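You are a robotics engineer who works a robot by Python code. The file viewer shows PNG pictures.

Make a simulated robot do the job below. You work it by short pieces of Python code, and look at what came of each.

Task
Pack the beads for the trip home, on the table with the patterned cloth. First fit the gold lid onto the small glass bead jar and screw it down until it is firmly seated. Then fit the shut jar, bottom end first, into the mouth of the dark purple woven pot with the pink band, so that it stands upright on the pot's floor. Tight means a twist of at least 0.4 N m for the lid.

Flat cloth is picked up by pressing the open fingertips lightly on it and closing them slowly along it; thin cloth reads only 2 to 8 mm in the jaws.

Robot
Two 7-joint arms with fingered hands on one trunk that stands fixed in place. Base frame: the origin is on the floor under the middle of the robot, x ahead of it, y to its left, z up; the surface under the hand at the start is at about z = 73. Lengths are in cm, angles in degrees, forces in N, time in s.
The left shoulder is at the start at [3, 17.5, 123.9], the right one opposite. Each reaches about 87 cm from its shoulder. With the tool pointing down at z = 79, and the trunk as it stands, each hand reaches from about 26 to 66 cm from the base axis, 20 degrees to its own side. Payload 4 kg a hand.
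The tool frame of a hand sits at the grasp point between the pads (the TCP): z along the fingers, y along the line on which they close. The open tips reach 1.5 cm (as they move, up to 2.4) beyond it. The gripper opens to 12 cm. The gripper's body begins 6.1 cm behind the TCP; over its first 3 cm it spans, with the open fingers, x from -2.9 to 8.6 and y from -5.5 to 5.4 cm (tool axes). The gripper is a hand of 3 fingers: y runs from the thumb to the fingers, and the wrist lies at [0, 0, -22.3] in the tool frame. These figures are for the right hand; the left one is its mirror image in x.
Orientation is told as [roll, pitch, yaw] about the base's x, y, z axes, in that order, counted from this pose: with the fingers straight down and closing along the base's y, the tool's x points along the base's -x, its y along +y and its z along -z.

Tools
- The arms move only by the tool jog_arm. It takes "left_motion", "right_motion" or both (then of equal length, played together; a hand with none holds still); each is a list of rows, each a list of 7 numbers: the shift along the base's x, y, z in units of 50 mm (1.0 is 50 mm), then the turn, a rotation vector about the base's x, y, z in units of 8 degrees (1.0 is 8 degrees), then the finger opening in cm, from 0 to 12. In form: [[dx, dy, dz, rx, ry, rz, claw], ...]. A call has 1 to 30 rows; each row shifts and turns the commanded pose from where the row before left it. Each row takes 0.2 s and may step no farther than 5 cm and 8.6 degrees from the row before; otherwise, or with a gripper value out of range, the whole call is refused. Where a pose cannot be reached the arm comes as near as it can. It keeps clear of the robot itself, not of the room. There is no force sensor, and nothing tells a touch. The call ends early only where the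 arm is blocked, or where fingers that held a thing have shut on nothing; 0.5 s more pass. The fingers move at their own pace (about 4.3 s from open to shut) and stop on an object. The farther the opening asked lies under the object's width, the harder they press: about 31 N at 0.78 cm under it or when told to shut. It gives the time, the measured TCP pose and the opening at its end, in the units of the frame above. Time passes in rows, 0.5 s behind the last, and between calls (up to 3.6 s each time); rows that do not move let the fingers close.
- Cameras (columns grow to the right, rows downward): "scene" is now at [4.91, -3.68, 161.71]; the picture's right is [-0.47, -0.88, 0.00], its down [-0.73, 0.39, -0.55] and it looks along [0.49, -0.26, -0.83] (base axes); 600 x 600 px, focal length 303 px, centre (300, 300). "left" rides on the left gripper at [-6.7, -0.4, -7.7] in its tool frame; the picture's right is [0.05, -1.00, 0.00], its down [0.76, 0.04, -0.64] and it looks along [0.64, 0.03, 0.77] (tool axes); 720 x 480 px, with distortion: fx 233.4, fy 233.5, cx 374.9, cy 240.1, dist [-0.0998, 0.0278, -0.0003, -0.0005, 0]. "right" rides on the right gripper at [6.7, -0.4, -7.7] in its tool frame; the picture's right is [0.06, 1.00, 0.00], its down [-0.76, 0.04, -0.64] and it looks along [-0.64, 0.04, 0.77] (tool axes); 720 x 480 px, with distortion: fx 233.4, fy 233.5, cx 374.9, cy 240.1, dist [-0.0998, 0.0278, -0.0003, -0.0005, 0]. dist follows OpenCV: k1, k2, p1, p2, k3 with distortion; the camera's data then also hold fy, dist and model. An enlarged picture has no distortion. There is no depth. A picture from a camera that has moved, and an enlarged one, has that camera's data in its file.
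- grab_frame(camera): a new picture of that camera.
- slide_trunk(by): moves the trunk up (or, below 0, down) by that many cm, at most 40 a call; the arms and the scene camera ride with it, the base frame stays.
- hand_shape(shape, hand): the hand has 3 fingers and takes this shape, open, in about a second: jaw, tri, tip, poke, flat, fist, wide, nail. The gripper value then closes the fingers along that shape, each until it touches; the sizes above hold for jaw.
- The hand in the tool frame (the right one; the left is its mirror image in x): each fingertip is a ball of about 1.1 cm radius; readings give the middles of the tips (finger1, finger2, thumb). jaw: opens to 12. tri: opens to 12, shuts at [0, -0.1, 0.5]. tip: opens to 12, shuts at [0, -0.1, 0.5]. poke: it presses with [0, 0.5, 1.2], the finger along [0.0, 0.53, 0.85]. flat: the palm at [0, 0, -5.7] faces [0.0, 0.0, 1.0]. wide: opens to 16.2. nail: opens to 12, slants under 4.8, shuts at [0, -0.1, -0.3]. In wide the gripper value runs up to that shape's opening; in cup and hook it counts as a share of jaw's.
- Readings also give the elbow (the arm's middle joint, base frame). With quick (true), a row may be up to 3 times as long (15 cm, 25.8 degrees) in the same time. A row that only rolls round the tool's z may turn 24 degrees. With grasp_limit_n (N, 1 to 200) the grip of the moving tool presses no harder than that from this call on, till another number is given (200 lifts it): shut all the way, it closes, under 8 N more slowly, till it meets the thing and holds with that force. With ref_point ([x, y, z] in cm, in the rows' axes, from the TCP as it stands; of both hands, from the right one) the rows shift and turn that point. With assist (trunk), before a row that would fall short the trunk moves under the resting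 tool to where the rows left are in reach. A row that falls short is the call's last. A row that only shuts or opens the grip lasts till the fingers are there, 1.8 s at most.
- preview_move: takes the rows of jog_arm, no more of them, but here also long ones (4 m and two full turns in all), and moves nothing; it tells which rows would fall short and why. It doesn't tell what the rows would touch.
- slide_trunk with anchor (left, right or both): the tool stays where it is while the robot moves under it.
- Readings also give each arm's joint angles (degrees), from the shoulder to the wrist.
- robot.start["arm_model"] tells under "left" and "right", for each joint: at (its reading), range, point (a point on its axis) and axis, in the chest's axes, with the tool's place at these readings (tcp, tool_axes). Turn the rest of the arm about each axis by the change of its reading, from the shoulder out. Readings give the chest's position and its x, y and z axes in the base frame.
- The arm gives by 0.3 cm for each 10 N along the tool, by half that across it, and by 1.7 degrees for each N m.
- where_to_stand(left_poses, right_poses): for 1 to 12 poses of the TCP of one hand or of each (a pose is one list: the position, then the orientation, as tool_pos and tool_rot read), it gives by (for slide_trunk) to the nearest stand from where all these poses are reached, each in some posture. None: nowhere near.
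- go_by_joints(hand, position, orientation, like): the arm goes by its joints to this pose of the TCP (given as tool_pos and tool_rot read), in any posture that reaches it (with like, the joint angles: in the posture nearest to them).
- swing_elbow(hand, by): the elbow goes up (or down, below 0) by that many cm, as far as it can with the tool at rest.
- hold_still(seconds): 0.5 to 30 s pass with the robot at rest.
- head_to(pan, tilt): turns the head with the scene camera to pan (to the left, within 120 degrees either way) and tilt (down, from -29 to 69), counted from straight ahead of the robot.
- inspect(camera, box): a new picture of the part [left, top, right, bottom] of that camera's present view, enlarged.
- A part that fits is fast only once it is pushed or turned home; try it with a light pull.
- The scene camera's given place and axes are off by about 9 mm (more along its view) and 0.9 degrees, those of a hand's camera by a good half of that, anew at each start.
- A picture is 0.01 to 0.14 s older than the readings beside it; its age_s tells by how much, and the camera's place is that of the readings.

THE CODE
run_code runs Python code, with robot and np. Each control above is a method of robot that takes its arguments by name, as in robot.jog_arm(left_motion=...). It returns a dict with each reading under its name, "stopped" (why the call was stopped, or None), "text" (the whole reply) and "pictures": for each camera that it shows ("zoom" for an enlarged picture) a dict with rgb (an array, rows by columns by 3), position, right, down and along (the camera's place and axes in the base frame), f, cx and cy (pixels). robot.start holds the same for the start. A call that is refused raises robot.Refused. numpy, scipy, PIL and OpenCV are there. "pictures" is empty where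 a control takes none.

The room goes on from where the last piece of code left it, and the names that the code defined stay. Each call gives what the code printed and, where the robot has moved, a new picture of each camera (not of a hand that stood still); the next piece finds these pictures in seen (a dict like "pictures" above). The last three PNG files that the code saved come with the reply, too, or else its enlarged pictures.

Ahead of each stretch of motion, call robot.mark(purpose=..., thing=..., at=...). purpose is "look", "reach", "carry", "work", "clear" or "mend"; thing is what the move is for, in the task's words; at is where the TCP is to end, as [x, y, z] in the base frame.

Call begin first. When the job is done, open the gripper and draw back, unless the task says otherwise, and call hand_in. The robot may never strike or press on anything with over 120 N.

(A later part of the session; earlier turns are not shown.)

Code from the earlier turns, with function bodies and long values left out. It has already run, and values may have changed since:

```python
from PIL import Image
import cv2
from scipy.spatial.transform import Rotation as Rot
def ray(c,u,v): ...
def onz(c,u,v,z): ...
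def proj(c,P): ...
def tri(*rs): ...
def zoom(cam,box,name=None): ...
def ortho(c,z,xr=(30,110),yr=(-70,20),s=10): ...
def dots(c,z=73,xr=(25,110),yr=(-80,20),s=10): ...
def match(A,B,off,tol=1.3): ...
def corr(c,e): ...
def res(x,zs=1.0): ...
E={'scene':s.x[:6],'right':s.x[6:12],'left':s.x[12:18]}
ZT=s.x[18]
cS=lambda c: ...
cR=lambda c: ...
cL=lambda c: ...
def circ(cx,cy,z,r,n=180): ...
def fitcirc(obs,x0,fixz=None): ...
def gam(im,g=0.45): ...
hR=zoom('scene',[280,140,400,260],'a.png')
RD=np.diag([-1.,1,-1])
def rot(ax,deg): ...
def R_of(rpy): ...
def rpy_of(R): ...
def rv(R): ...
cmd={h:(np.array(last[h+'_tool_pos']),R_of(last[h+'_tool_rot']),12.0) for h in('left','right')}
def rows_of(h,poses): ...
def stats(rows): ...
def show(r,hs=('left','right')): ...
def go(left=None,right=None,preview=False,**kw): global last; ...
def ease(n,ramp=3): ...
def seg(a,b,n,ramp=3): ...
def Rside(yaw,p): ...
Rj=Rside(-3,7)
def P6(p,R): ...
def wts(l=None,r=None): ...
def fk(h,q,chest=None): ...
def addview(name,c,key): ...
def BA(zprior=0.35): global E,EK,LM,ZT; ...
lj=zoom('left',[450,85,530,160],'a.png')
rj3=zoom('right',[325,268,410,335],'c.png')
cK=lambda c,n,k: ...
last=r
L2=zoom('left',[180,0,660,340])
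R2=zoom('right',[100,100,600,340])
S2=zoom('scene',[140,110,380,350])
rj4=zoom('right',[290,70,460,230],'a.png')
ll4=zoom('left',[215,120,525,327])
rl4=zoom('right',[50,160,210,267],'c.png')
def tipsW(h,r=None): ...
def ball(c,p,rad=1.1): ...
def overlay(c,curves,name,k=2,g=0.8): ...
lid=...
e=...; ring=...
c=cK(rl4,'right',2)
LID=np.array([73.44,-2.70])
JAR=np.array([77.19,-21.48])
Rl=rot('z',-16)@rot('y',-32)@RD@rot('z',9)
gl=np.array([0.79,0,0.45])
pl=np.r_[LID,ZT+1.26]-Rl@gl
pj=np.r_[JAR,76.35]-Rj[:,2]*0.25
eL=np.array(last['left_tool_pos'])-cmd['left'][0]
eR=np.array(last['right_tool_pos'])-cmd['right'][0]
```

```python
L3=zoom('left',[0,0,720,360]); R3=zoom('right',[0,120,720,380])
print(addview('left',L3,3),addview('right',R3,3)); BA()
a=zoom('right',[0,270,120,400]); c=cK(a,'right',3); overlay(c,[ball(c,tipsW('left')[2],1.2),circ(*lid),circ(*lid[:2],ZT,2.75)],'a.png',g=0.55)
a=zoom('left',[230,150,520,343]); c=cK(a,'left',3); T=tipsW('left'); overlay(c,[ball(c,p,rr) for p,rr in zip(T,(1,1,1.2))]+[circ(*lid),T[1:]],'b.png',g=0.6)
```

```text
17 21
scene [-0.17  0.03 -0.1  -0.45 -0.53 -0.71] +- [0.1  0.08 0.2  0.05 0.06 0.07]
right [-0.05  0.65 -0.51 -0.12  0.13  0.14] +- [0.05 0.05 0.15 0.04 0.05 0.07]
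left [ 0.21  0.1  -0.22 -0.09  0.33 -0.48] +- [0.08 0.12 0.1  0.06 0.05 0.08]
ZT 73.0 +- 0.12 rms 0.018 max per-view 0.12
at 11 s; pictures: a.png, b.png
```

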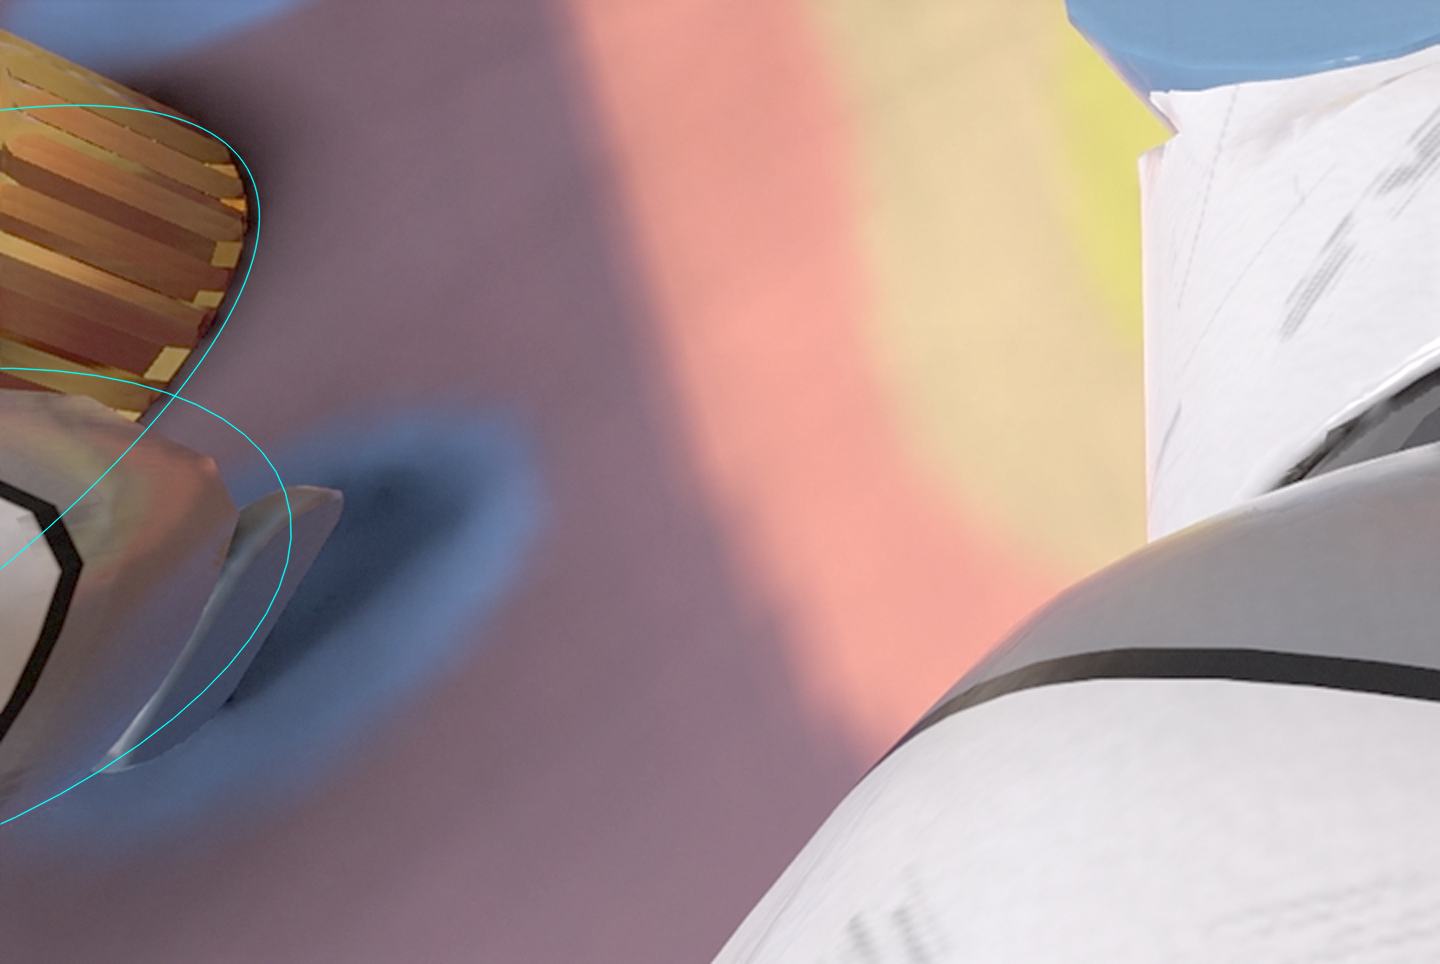

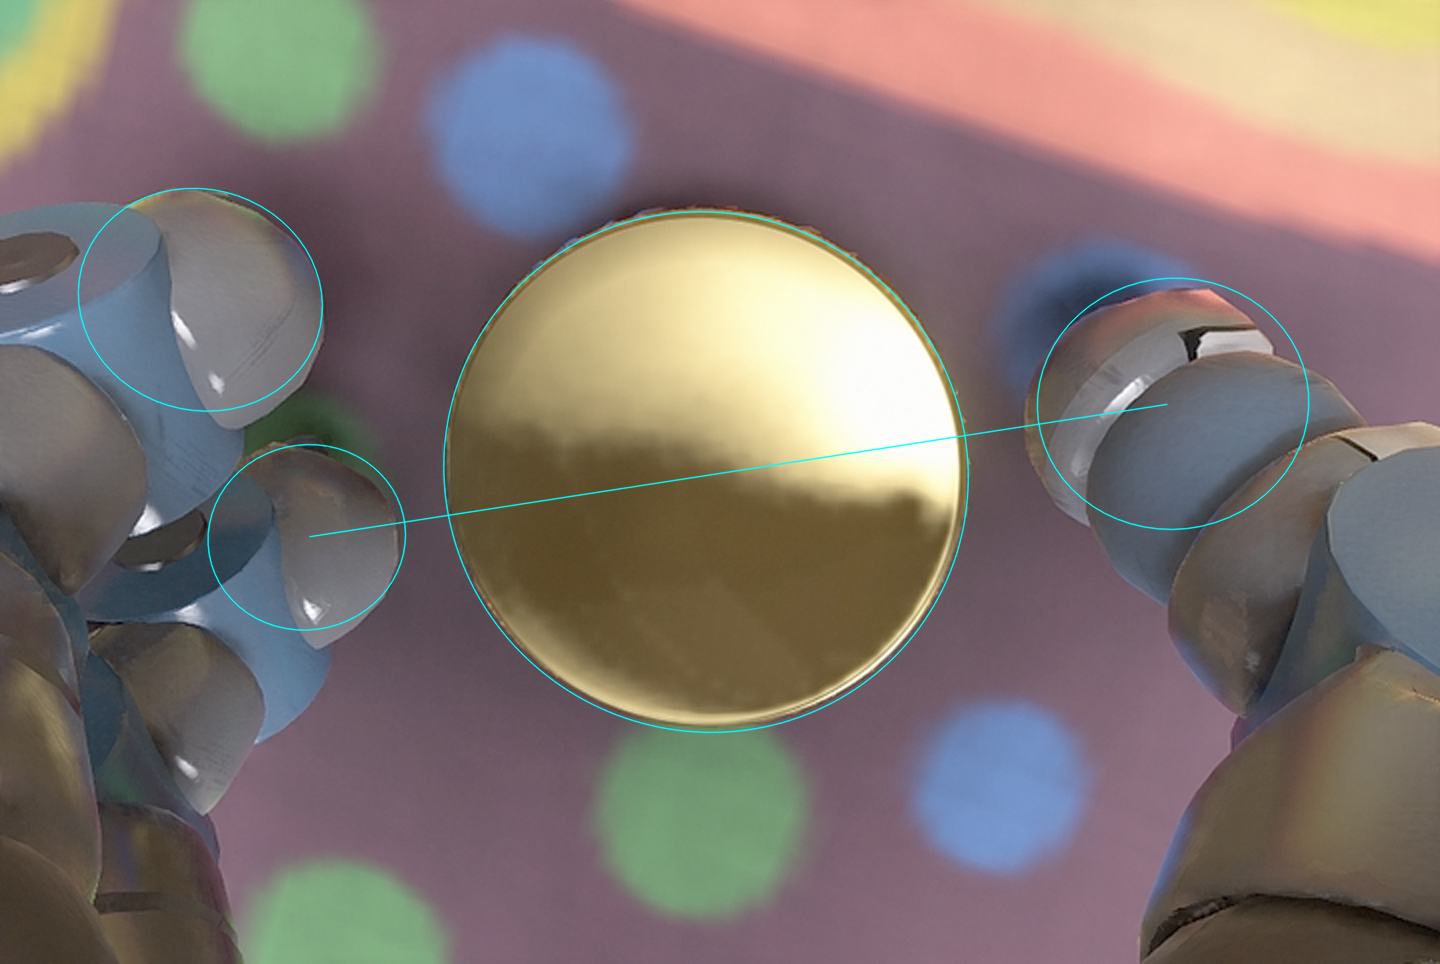

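```python
def hold(h,g=None,n=1,d=(0,0,0)): return [(cmd[h][0]+np.array(d),cmd[h][1],cmd[h][2] if g is None else g)]*n
r=go(hold('left',4.85,2),hold('right',5.0,2))
print(tipsW('left'),tipsW('right'))
graspL=r; graspR=r
a=zoom('left',[230,150,520,343]); lg0=a; c=cK(a,'left',3); T=tipsW('left'); overlay(c,[ball(c,p,rr) for p,rr in zip(T,(1,1,1.2))]+[circ(*lid),T[1:]],'b.png',g=0.6)
a=zoom('right',[220,70,540,330]); jg0=a; c=cK(a,'right',3); overlay(c,[circ(*ring),circ(*ring[:2],81.5,2.4),circ(*ring[:2],ZT+0.4,3.1)],'a.png',g=0.8)
```

```text
{'left_motion': (2, np.float64(0.0), np.float64(0.0)), 'right_motion': (2, np.float64(0.0), np.float64(0.0))}
t 12.9 stopped None chest [-0.03, -0.04, 99.97]
left [73.85, -2.95, 75.2] [5.8, -31.7, -26.7] w 4.55 err [ 0.06 -0.04  0.18] [ 0.1  -0.21 -0.01]
   tips [[-1.5, 2.93, 0.38], [1.41, 3.77, 0.49], [-0.02, -3.38, 0.29]] q [-11.9, 79.8, 4.0, 43.3, -36.1, 32.7, 97.6] elbow [35.75, 11.36, 104.63]
right [76.96, -21.37, 76.21] [-0.4, 82.9, 176.8] w 5.68 err [ 0.08  0.17 -0.16] [0.05 0.1  0.2 ]
   tips [[1.56, 3.85, 0.38], [-1.51, 3.98, 0.49], [0.04, -3.9, 0.27]] q [28.9, 79.8, 31.2, 72.0, -16.6, -47.2, 48.3] elbow [33.15, -31.91, 97.57]
[[76.36 -0.9  75.92]
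 [74.54  0.96 74.37]
 [72.66 -6.08 74.67]] [[ 77.34 -25.24  77.71]
 [ 77.06 -25.36  74.65]
 [ 77.42 -17.49  76.22]]
at 13 s; pictures: scene, right, left, b.png, a.png
```

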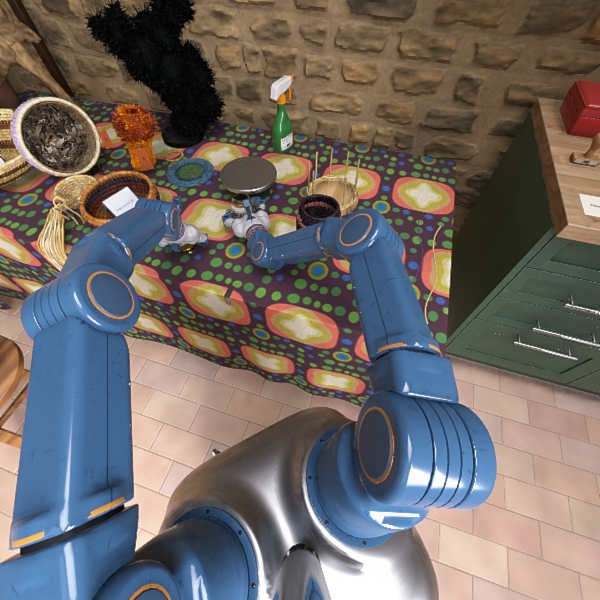

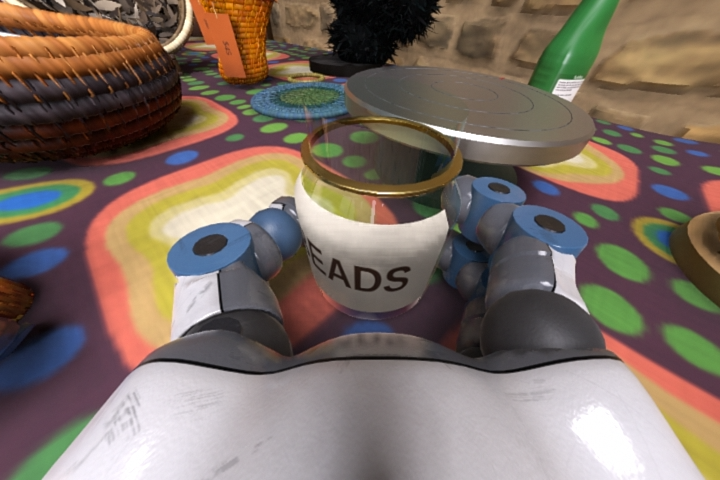

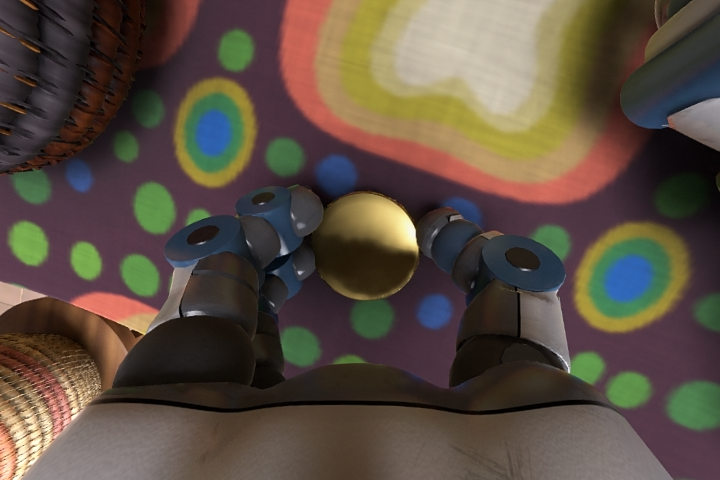

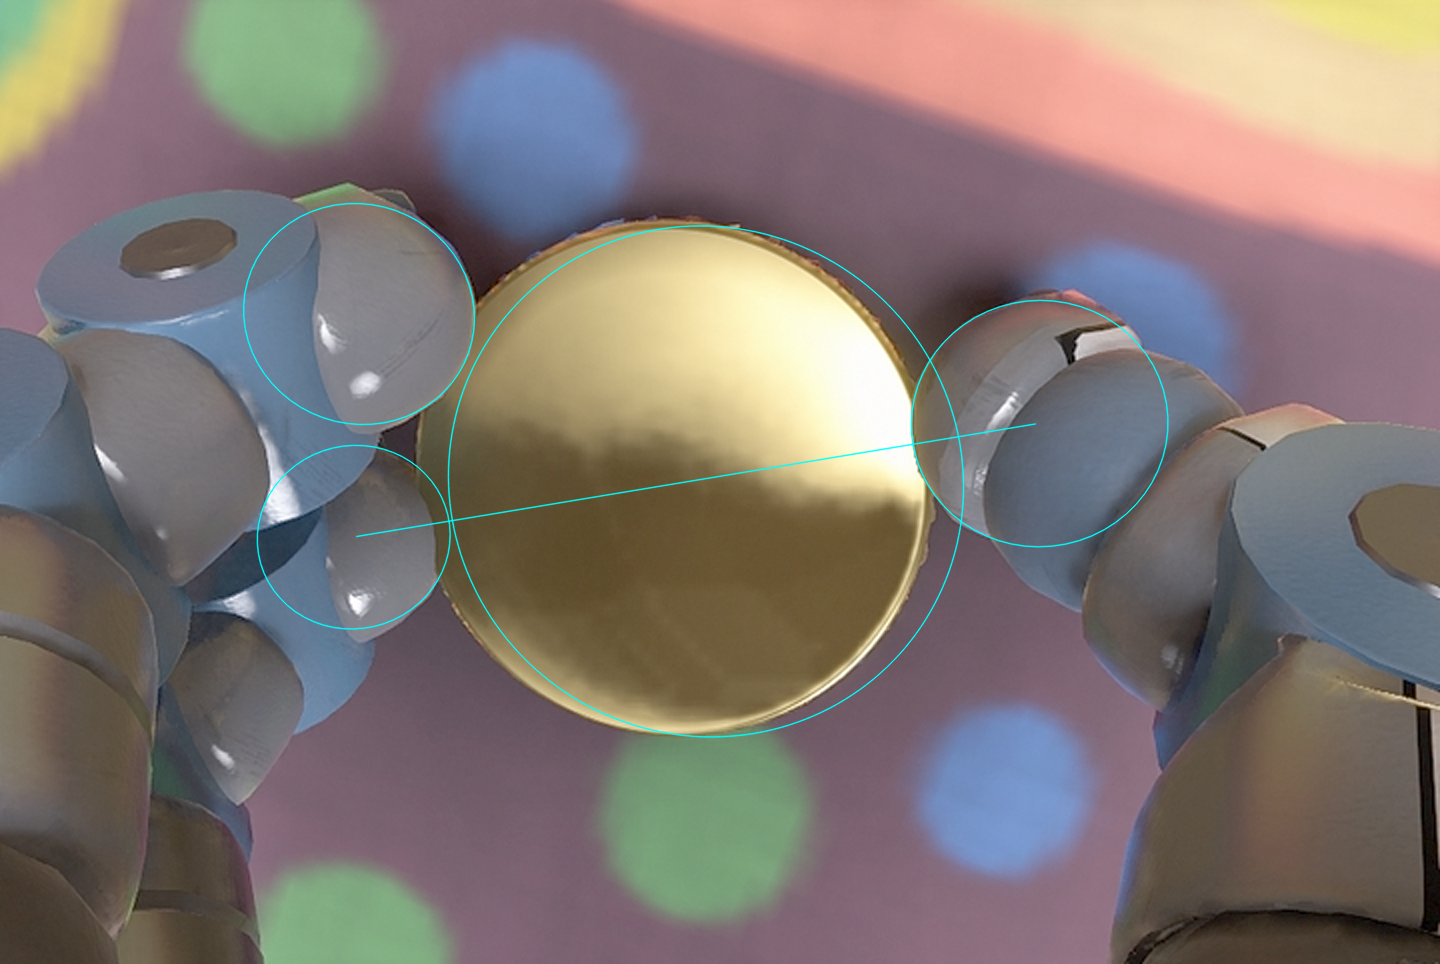

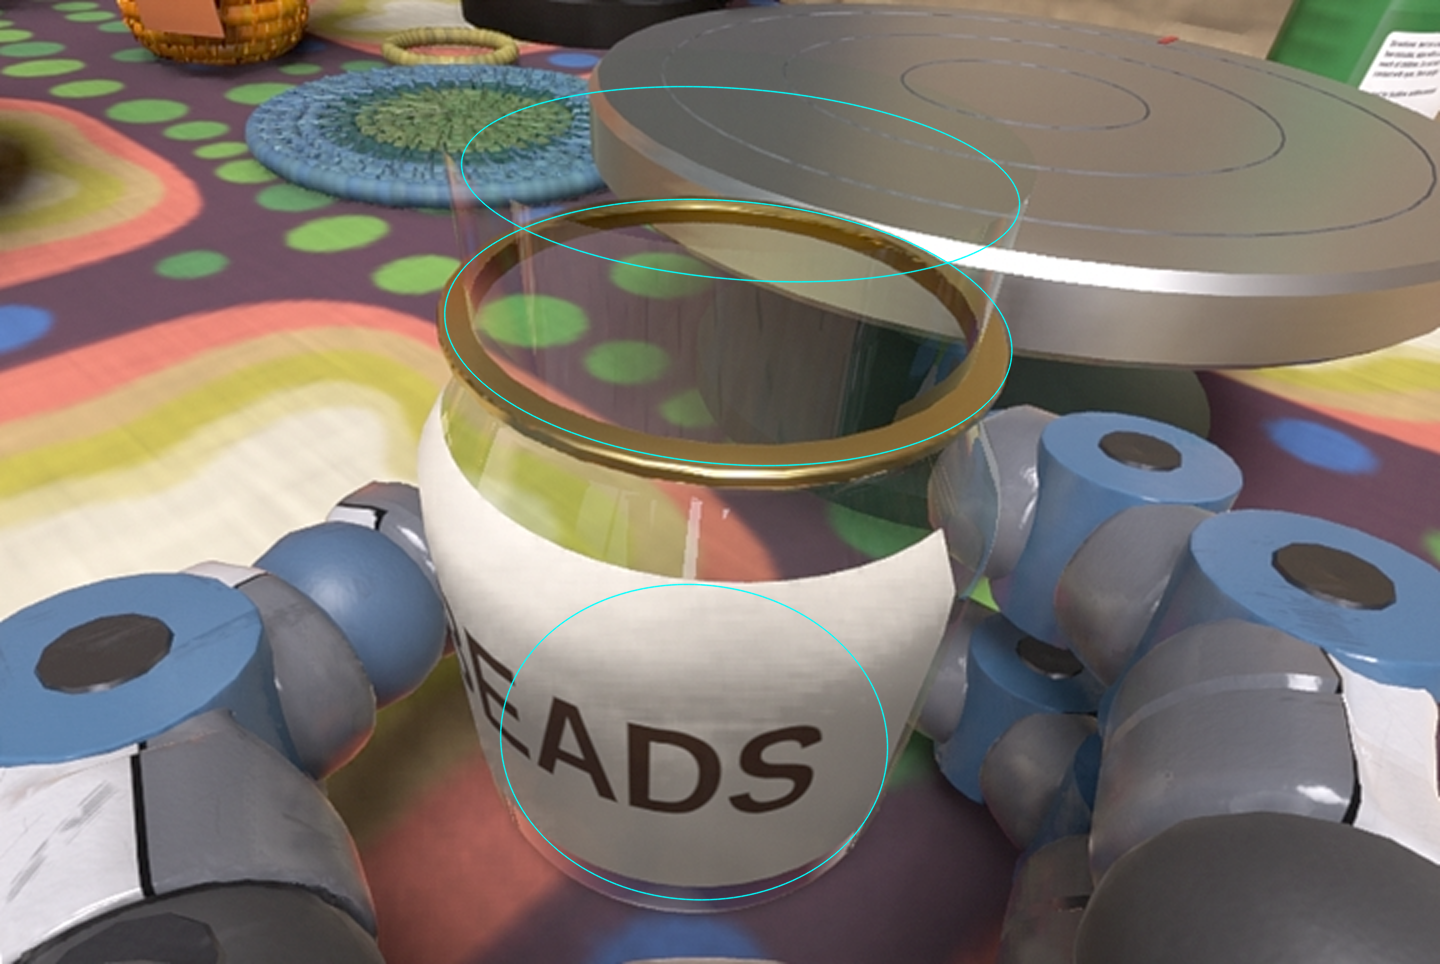

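```python
def toolcam(c,h,r):
    R=R_of(r[h+'_tool_rot']); p=np.array(r[h+'_tool_pos']); c=dict(corr(c,E[h]))
    c['position']=R.T@(c['position']-p)
    for k in('right','down','along'): c[k]=R.T@c[k]
    return c
def onx(c,u,v,x):
    o,d=ray(c,u,v); return o+d*(x-o[0])/d[0]
c=toolcam(seen['right'],'right',last)
print('thumb disc',onx(c,210,245,1.35),'finger discs',onx(c,548,224,2.65),onx(c,497,187,2.55))
print(onx(c,168,262,1.35),onx(c,588,240,2.65))
c=toolcam(seen['left'],'left',last)
print('L thumb disc',onx(c,521,260,-1.35),'finger discs',onx(c,202,235,-2.65),onx(c,263,197,-2.55))
def box(lo,hi):
    P=np.array([[0,0,0],[1,0,0],[1,1,0],[0,1,0],[0,0,0],[0,0,1],[1,0,1],[1,0,0],[1,0,1],[1,1,1],[1,1,0],[1,1,1],[0,1,1],[0,1,0],[0,1,1],[0,0,1]])
    return np.array(lo)+P*(np.array(hi)-lo)
c0=robot.start['pictures']['right']; M=np.stack([c0['right'],c0['down'],c0['along']])
st=robot.start; p0=np.array(st['right_tool_pos']); 
overlay(cK(hR,'scene',0),[c0['position']+box([-1.2,-1.2,-2.2],[1.2,1.2,-0.3])@M, p0+box([-2.9,-5.5,-11],[2.9,5.4,-6.1])@RD.T, ball(cK(hR,'scene',0),c0['position'],0.3)],'a.png')
print('cabinet',onz(cS(seen['scene']),555,232,90),onz(cS(seen['scene']),447,355,0),onz(cS(seen['scene']),452,310,73))
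```

```text
thumb disc [ 1.35 -5.66 -2.79] finger discs [ 2.65  5.66 -2.56] [2.55 5.02 0.13]
[ 1.35 -6.59 -3.66] [ 2.65  6.59 -3.32]
L thumb disc [-1.35 -5.12 -2.87] finger discs [-2.65  5.05 -2.62] [-2.55  3.97 -0.2 ]
cabinet [ 22.55 -75.77  90.  ] [ 23.61 -93.32   0.  ] [ 22.28 -55.15  73.  ]
at 13 s; pictures: a.png
```

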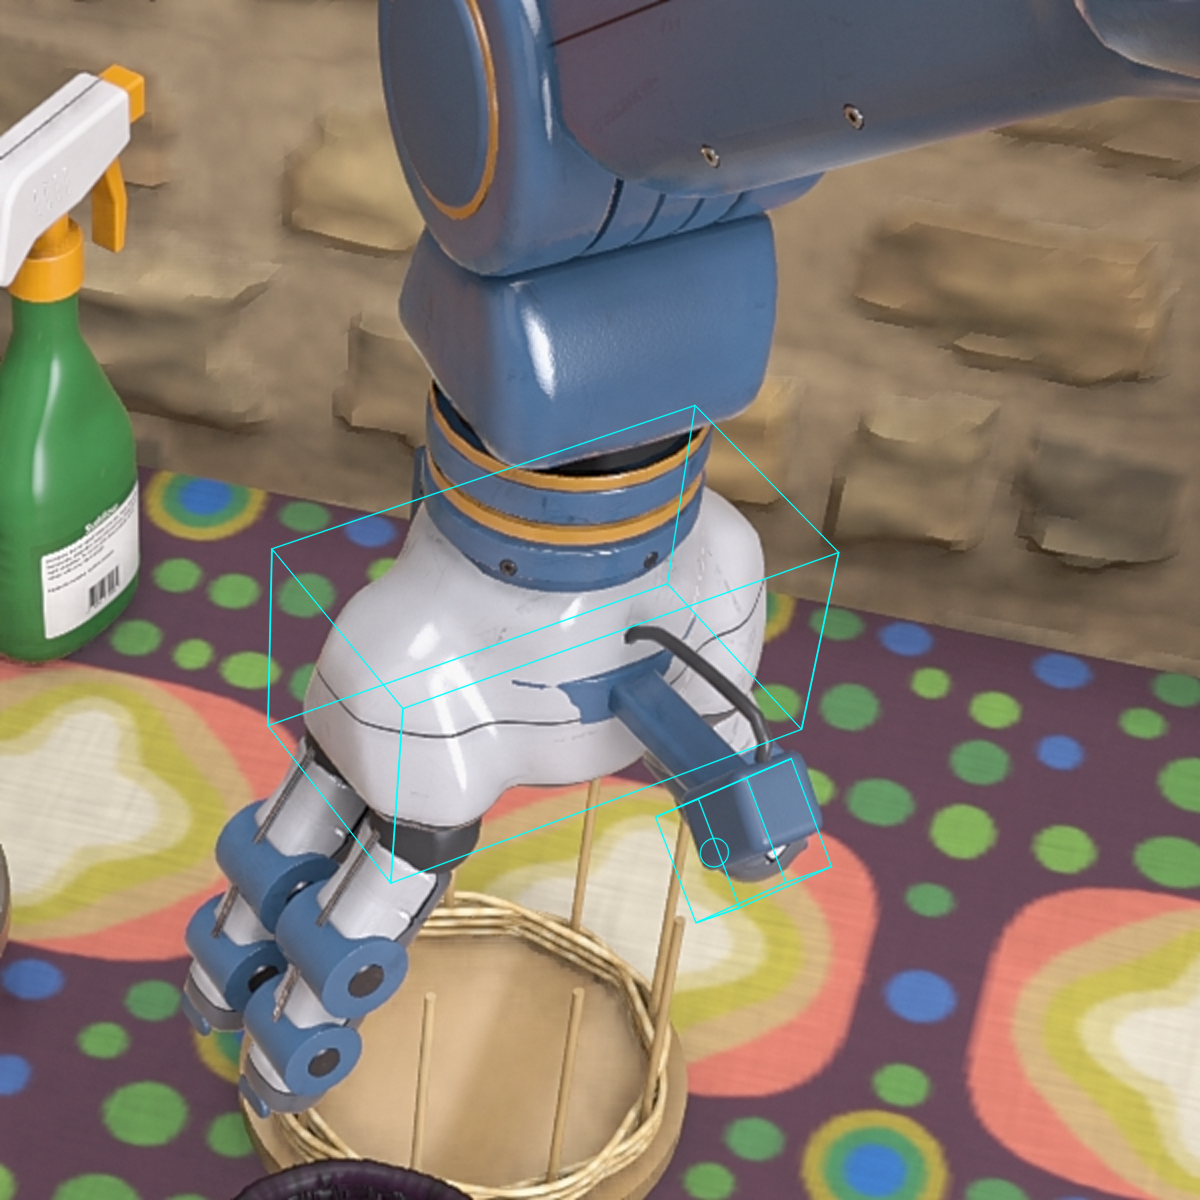

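```python
R0t=R_of(st['right_tool_rot'])
def intool(c,R,p):
    c=dict(c); c['position']=R.T@(c['position']-p)
    for k in('right','down','along'): c[k]=R.T@c[k]
    return c
cs=intool(cK(hR,'scene',0),R0t,p0); cr=intool(cK(c0,'right',0),R0t,p0)
print('PIP cap',tri(ray(cs,365/2,980/2),ray(cr,563,227)))
print('DIP cap',tri(ray(cs,323/2,1062/2),ray(cr,546,196)))
for x in (2.6,2.8,3.0): print(x,onx(cs,365/2,980/2,x),onx(cs,323/2,1062/2,x),'|',onx(cr,563,227,x),onx(cr,546,196,x))
for u,v in[(805,750),(822,822),(748,848),(728,782),(700,760),(680,795)]:
    o,d=ray(cs,u/2,v/2); print((u,v),[ (o+d*(y-o[1])/d[1]) for y in(-1.5,0.6)])
a=zoom('left',[140,170,330,297],'a.png'); fl=a
b=zoom('scene',[205,185,295,275],'b.png'); sb=b
Image.fromarray(L2['rgb']).save('c.png')
```

```text
PIP cap (array([ 2.68,  5.74, -2.97]), [np.float64(0.04450653028116399), np.float64(0.044506530281161895)])
DIP cap (array([ 2.53,  6.69, -0.61]), [np.float64(0.02066223390744721), np.float64(0.020662233907446495)])
2.6 [ 2.6   5.72 -2.95] [ 2.6   6.74 -0.72] | [ 2.6   5.92 -2.78] [ 2.6   6.59 -0.69]
2.8 [ 2.8   5.84 -3.19] [ 2.8   6.86 -0.97] | [ 2.8   5.6  -3.07] [ 2.8   6.24 -1.09]
3.0 [ 3.    5.97 -3.42] [ 3.    6.98 -1.21] | [ 3.    5.27 -3.36] [ 3.    5.88 -1.48]
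(805, 750) [array([  7.66,  -1.5 , -10.79]), array([ 10.01,   0.6 , -13.46])]
(822, 822) [array([ 8.64, -1.5 , -9.63]), array([ 10.93,   0.6 , -12.37])]
(748, 848) [array([ 6.51, -1.5 , -7.14]), array([  8.93,   0.6 , -10.04])]
(728, 782) [array([ 5.43, -1.5 , -8.16]), array([  7.92,   0.6 , -11.  ])]
(700, 760) [array([ 4.35, -1.5 , -7.94]), array([  6.91,   0.6 , -10.79])]
(680, 795) [array([ 3.87, -1.5 , -6.55]), array([ 6.46,  0.6 , -9.49])]
at 13 s; pictures: a.png, b.png, c.png
```

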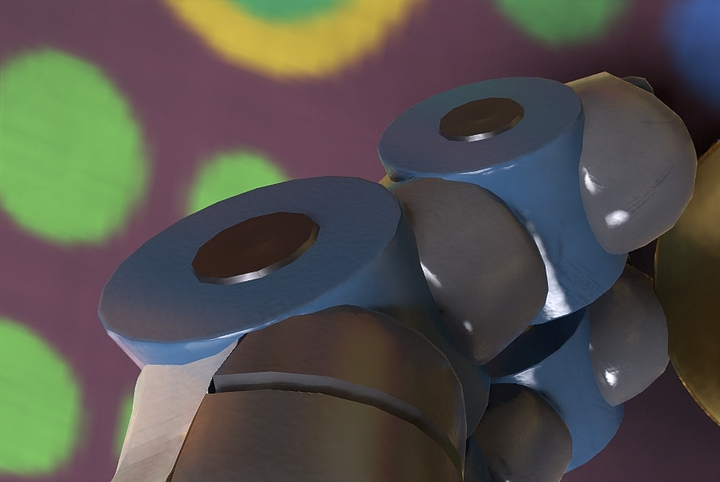

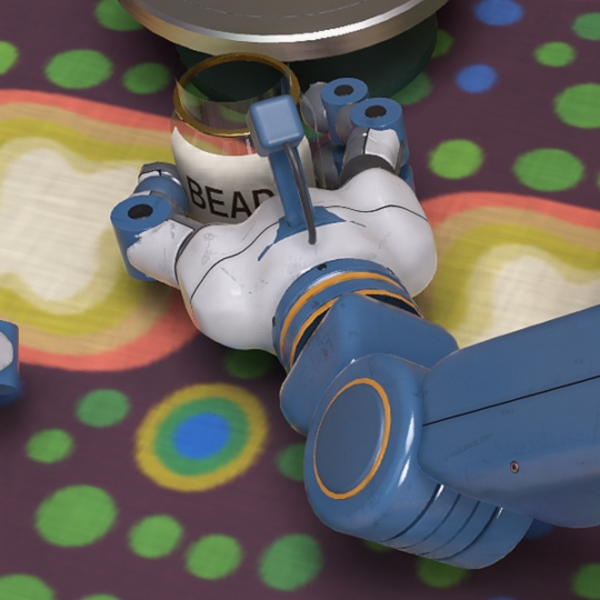

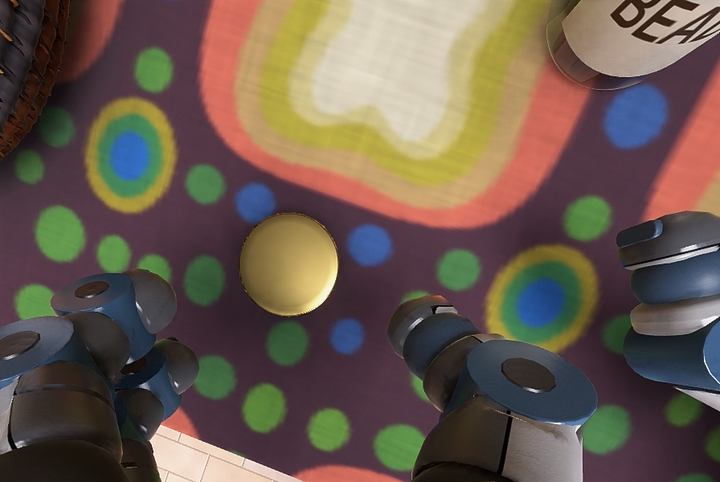

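```python
W=np.array([51.5,-16.0]); Rw=Rside(-10,7)
zj=cmd['right'][0][2]
pw=np.r_[W,zj]-Rw[:,2]*0.15; pw[2]=zj
robot.mark(purpose='carry',thing='small glass bead jar and gold lid',at=[*map(float,pw)])
r=go(seg(cmd['left'],(cmd['left'][0]+[-0.5,0,2.5],Rl,4.85),4),seg(cmd['right'],(cmd['right'][0]+[-1,0,2.2],Rj,5.0),4))
a=zoom('left',[230,150,520,343],'a.png'); lg1=a
a=zoom('right',[0,220,160,400]); Image.fromarray(gam(a['rgb'],0.6)).save('b.png'); rl5=a
```

```text
{'left_motion': (4, np.float64(0.85), np.float64(0.0)), 'right_motion': (4, np.float64(0.81), np.float64(0.0))}
t 14.2 stopped None chest [0.02, -0.06, 99.97]
left [73.26, -3.02, 77.5] [5.5, -31.5, -26.6] w 4.86 err [-0.03 -0.11 -0.02] [-0.04  0.09 -0.06]
   tips [[-1.54, 3.35, 0.39], [1.55, 3.74, 0.53], [0.01, -3.59, 0.31]] q [-12.8, 75.7, 3.5, 47.7, -35.7, 32.8, 98.6] elbow [35.18, 12.0, 106.87]
right [75.89, -21.44, 78.39] [-0.5, 82.7, 176.8] w 5.69 err [ 0.01  0.1  -0.18] [0.08 0.3  0.3 ]
   tips [[1.56, 3.85, 0.38], [-1.51, 3.98, 0.49], [0.04, -3.9, 0.27]] q [29.8, 75.7, 31.6, 78.4, -14.3, -49.2, 46.8] elbow [32.71, -33.42, 99.75]
at 14 s; pictures: scene, right, left, a.png, b.png
```

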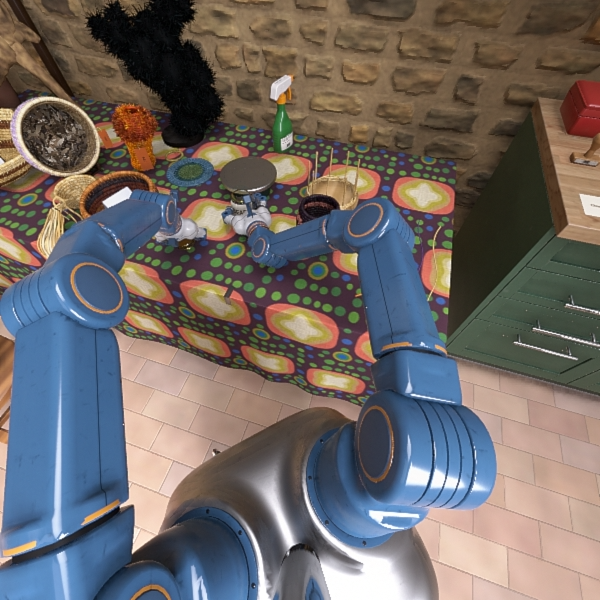

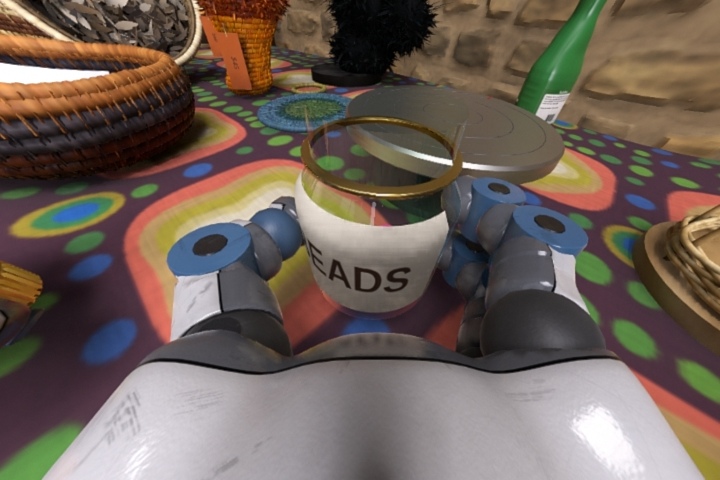

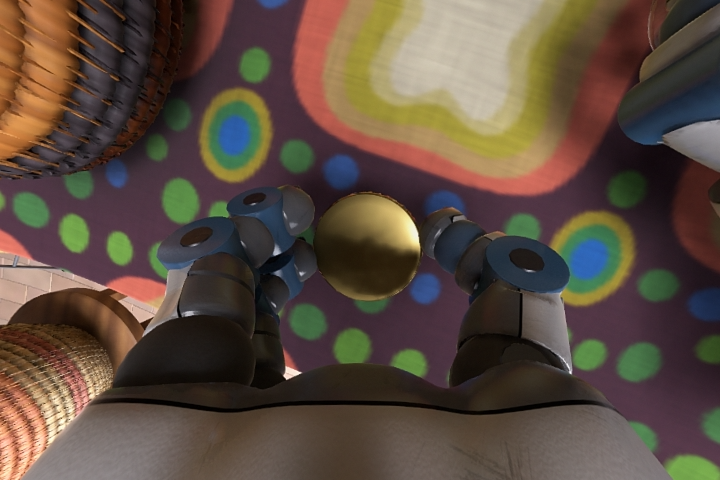

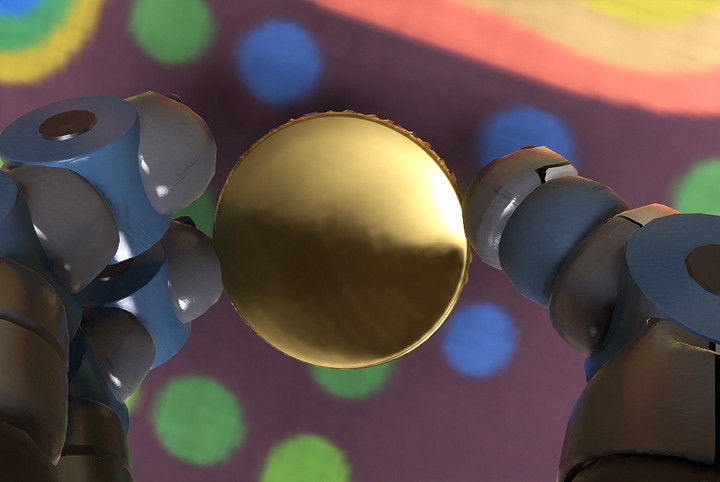

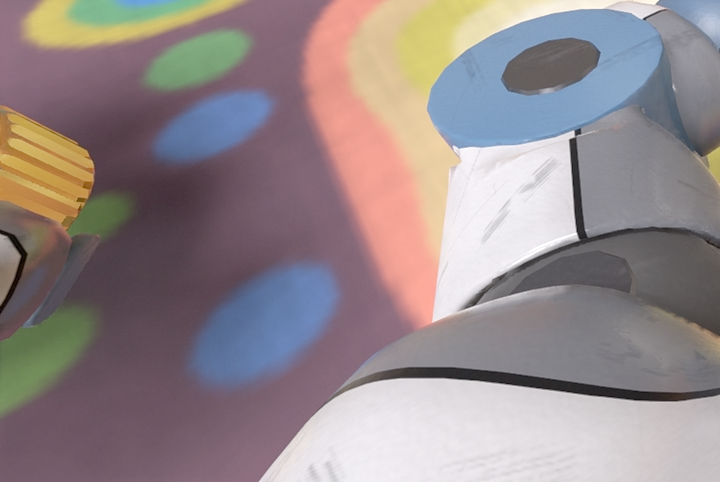

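```python
def spheres(h,w):
    S=[]; yt=w/2+1.1; yk=max(5.3,5.3+(w-12)*0.4+0.5) if w>8 else 5.5
    def cap(a,b,r,n=4):
        for t in np.linspace(0,1,n): S.append([*(np.array(a)*(1-t)+np.array(b)*t),r])
    for x in(-1.5,1.5):
        cap([x,yt-0.1,0.45],[x,yk,-2.8],1.15); S.append([x,yk,-2.8,1.45]); cap([x,yk,-2.8],[x,3.9,-7],1.35); cap([x,3.9,-7],[x,3.7,-9.3],1.6)
    cap([0,-yt-0.1,0.3],[0,-yk,-2.9],1.25); S.append([0,-yk,-2.9,1.6]); cap([0,-yk,-2.9],[0,-3.8,-7],1.5); cap([0,-3.5,-7.7],[0,-3.3,-9],2.0)
    cap([0,-2.5,-8.5],[0,2.5,-8.5],2.8); cap([0,0,-9],[0,0,-15],3.0); cap([0,0,-17],[0,0,-22.3],4.2)
    sg=1 if h=='right' else -1
    S.append([sg*7.3,-0.4,-9.3 if h=='right' else -8.9,1.65]); cap([sg*3,0,-9.2],[sg*7,-0.4,-9],0.8); cap([-sg*3,0,-9.2],[-sg*5.5,0,-9],0.9)
    return np.array(S)
def sw(h,pose):
    S=spheres(h,pose[2]); return pose[0]+S[:,:3]@pose[1].T,S[:,3]
def gap(pL,pR):
    A,ra=sw('left',pL);B,rb=sw('right',pR); return (np.linalg.norm(A[:,None]-B[None],axis=2)-ra[:,None]-rb[None]).min()
from scipy.interpolate import PchipInterpolator
def spline(keys,n,ts=None,ramp=3):
    P=np.array([k[0] for k in keys]); R0=keys[0][1]; V=np.array([Rot.from_matrix(k[1]@R0.T).as_rotvec() for k in keys])
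    if ts is None:
        d=np.maximum(np.linalg.norm(np.diff(P,axis=0),axis=1),np.degrees(np.linalg.norm(np.diff(V,axis=0),axis=1))/3)**0.7+1e-6; ts=np.r_[0,np.cumsum(d)]/d.sum()
    fp,fv=PchipInterpolator(ts,P),PchipInterpolator(ts,V)
    return [(fp(t),Rot.from_rotvec(fv(t)).as_matrix()@R0,keys[min(len(keys)-1,max(1,int(np.searchsorted(ts,t-1e-9))))][2]) for t in ease(n,ramp)]
# lid pose in the left hand, from its outline while it lay on the cloth
c=cL(lg0); lt,e=fitcirc([(c,[(416/2,440/2),(933/2,500/2),(675/2,220/2),(690/2,736/2),(850/2,290/2),(500/2,665/2)])],[73,-2,74,2.7],fixz=ZT+1.41); print(lt,e)
RgL=R_of(graspL['left_tool_rot']); lid_t=RgL.T@(lt[:3]-graspL['left_tool_pos']); print('lid top in tool',lid_t)
Rl2=rot('z',26)@Rl; pl2=np.r_[W,84.6]-Rl2@lid_t
n=18
pR=spline([cmd['right'],(pw+[2.5,-0.4,2.0],Rw,5.0),(pw+[0,0,0.5],Rw,5.0),(pw,Rw,5.0)],15); pR+=[pR[-1]]*3
pL=spline([cmd['left'],(np.array([67,-5,85.]),rot('z',9)@Rl,4.55),(pl2+[3,1.5,0.8],rot('z',24)@Rl,4.55),(pl2,Rl2,4.55)],n)
print([round(gap(a,b),1) for a,b in zip(pL,pR)], gap((pl2-[0,0,3],Rl2,5),pR[-1]))
pv=go(pL,pR,preview=True)
if pv['text'].startswith('every row') and min(gap(a,b) for a,b in zip(pL,pR))>1.5:
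    r=go(pL,pR)
```

```text
[73.54 -2.42 74.41  2.73] 0.006823918963726841
lid top in tool [0.85 0.29 0.44]
[np.float64(5.5), np.float64(4.7), np.float64(4.3), np.float64(4.7), np.float64(5.4), np.float64(6.2), np.float64(6.7), np.float64(6.7), np.float64(6.4), np.float64(6.3), np.float64(5.3), np.float64(4.5), np.float64(4.3), np.float64(4.1), np.float64(4.0), np.float64(3.8), np.float64(3.7), np.float64(3.6)] 1.3226467838185014
{'left_motion': (18, np.float64(2.33), np.float64(2.27)), 'right_motion': (18, np.float64(2.95), np.float64(1.13))}
every row is in reach
left fingertips at the last pose, as now bent (base frame): [[53.4, -13.0, 86.2], [50.9, -12.6, 84.5], [52.3, -19.8, 84.9]]
right fingertips at the last pose, as now bent (base frame): [[51.3, -19.9, 77.7], [51.0, -19.9, 74.8], [52.4, -12.1, 76.3]]
{'left_motion': (18, np.float64(2.33), np.float64(2.27)), 'right_motion': (18, np.float64(2.95), np.float64(1.13))}
t 18.3 stopped None chest [0.02, -0.1, 99.86]
left [52.01, -16.27, 85.45] [5.6, -31.8, -0.8] w 4.53 err [0.   0.06 0.06] [ 0.01 -0.24 -0.21]
   tips [[-1.6, 3.09, 0.4], [1.55, 3.74, 0.53], [0.02, -3.5, 0.39]] q [-60.1, 61.5, -26.0, 85.8, -31.5, 34.4, 159.2] elbow [19.72, -2.4, 121.17]
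right [51.39, -15.9, 76.24] [-1.5, 83.2, 168.8] w 5.68 err [ 0.04  0.07 -0.13] [ 0.14 -0.23  0.29]
   tips [[1.56, 3.85, 0.38], [-1.51, 3.98, 0.49], [0.04, -3.9, 0.27]] q [34.9, 75.5, 26.8, 128.6, -13.4, -102.2, 40.1] elbow [31.09, -35.74, 98.83]
at 18 s; pictures: scene, right, left
```

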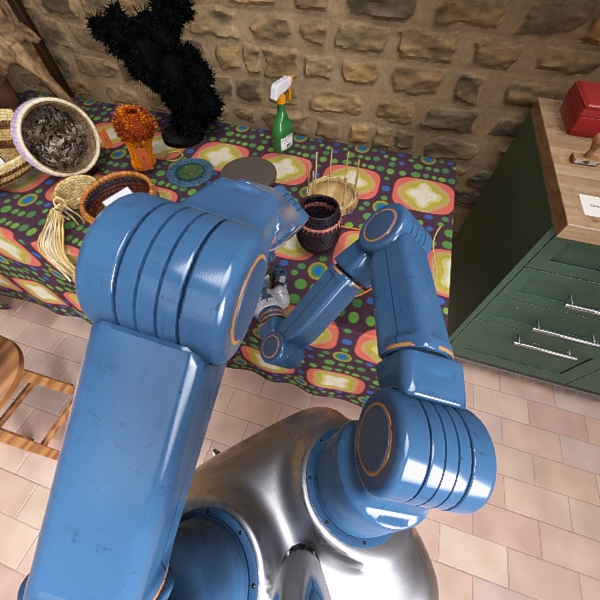

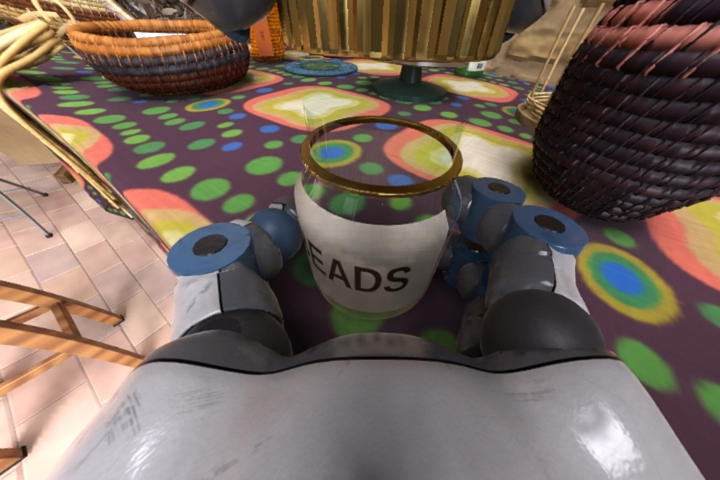

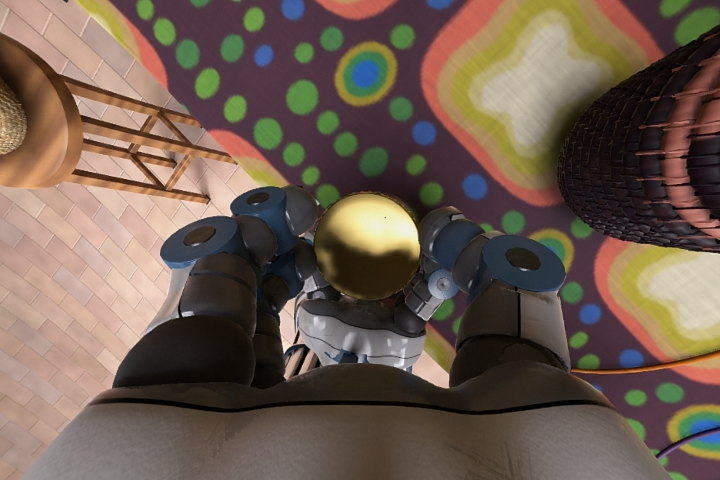

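```python
L4=zoom('left',[150,0,720,380]); R4=zoom('right',[100,80,720,400])
print(addview('left',L4,4),addview('right',R4,4)); BA()
ra=zoom('right',[230,0,560,220]); la=zoom('left',[230,150,520,343])
def grid(c,name,g=0.8):
    im=cv2.resize(gam(c['rgb'],g),None,fx=2,fy=2,interpolation=cv2.INTER_CUBIC); Image.fromarray(im).save(name)
grid(ra,'a.png'); grid(la,'b.png',0.6)
```

```text
26 32
scene [-0.21  0.05 -0.09 -0.44 -0.52 -0.68] +- [0.1  0.08 0.2  0.05 0.06 0.07]
right [-0.03  0.64 -0.5  -0.13  0.12  0.16] +- [0.05 0.05 0.14 0.04 0.05 0.06]
left [ 0.19  0.07 -0.22 -0.05  0.3  -0.44] +- [0.07 0.11 0.1  0.05 0.05 0.07]
ZT 72.96 +- 0.11 rms 0.019 max per-view 0.12
at 18 s; pictures: a.png, b.png
```

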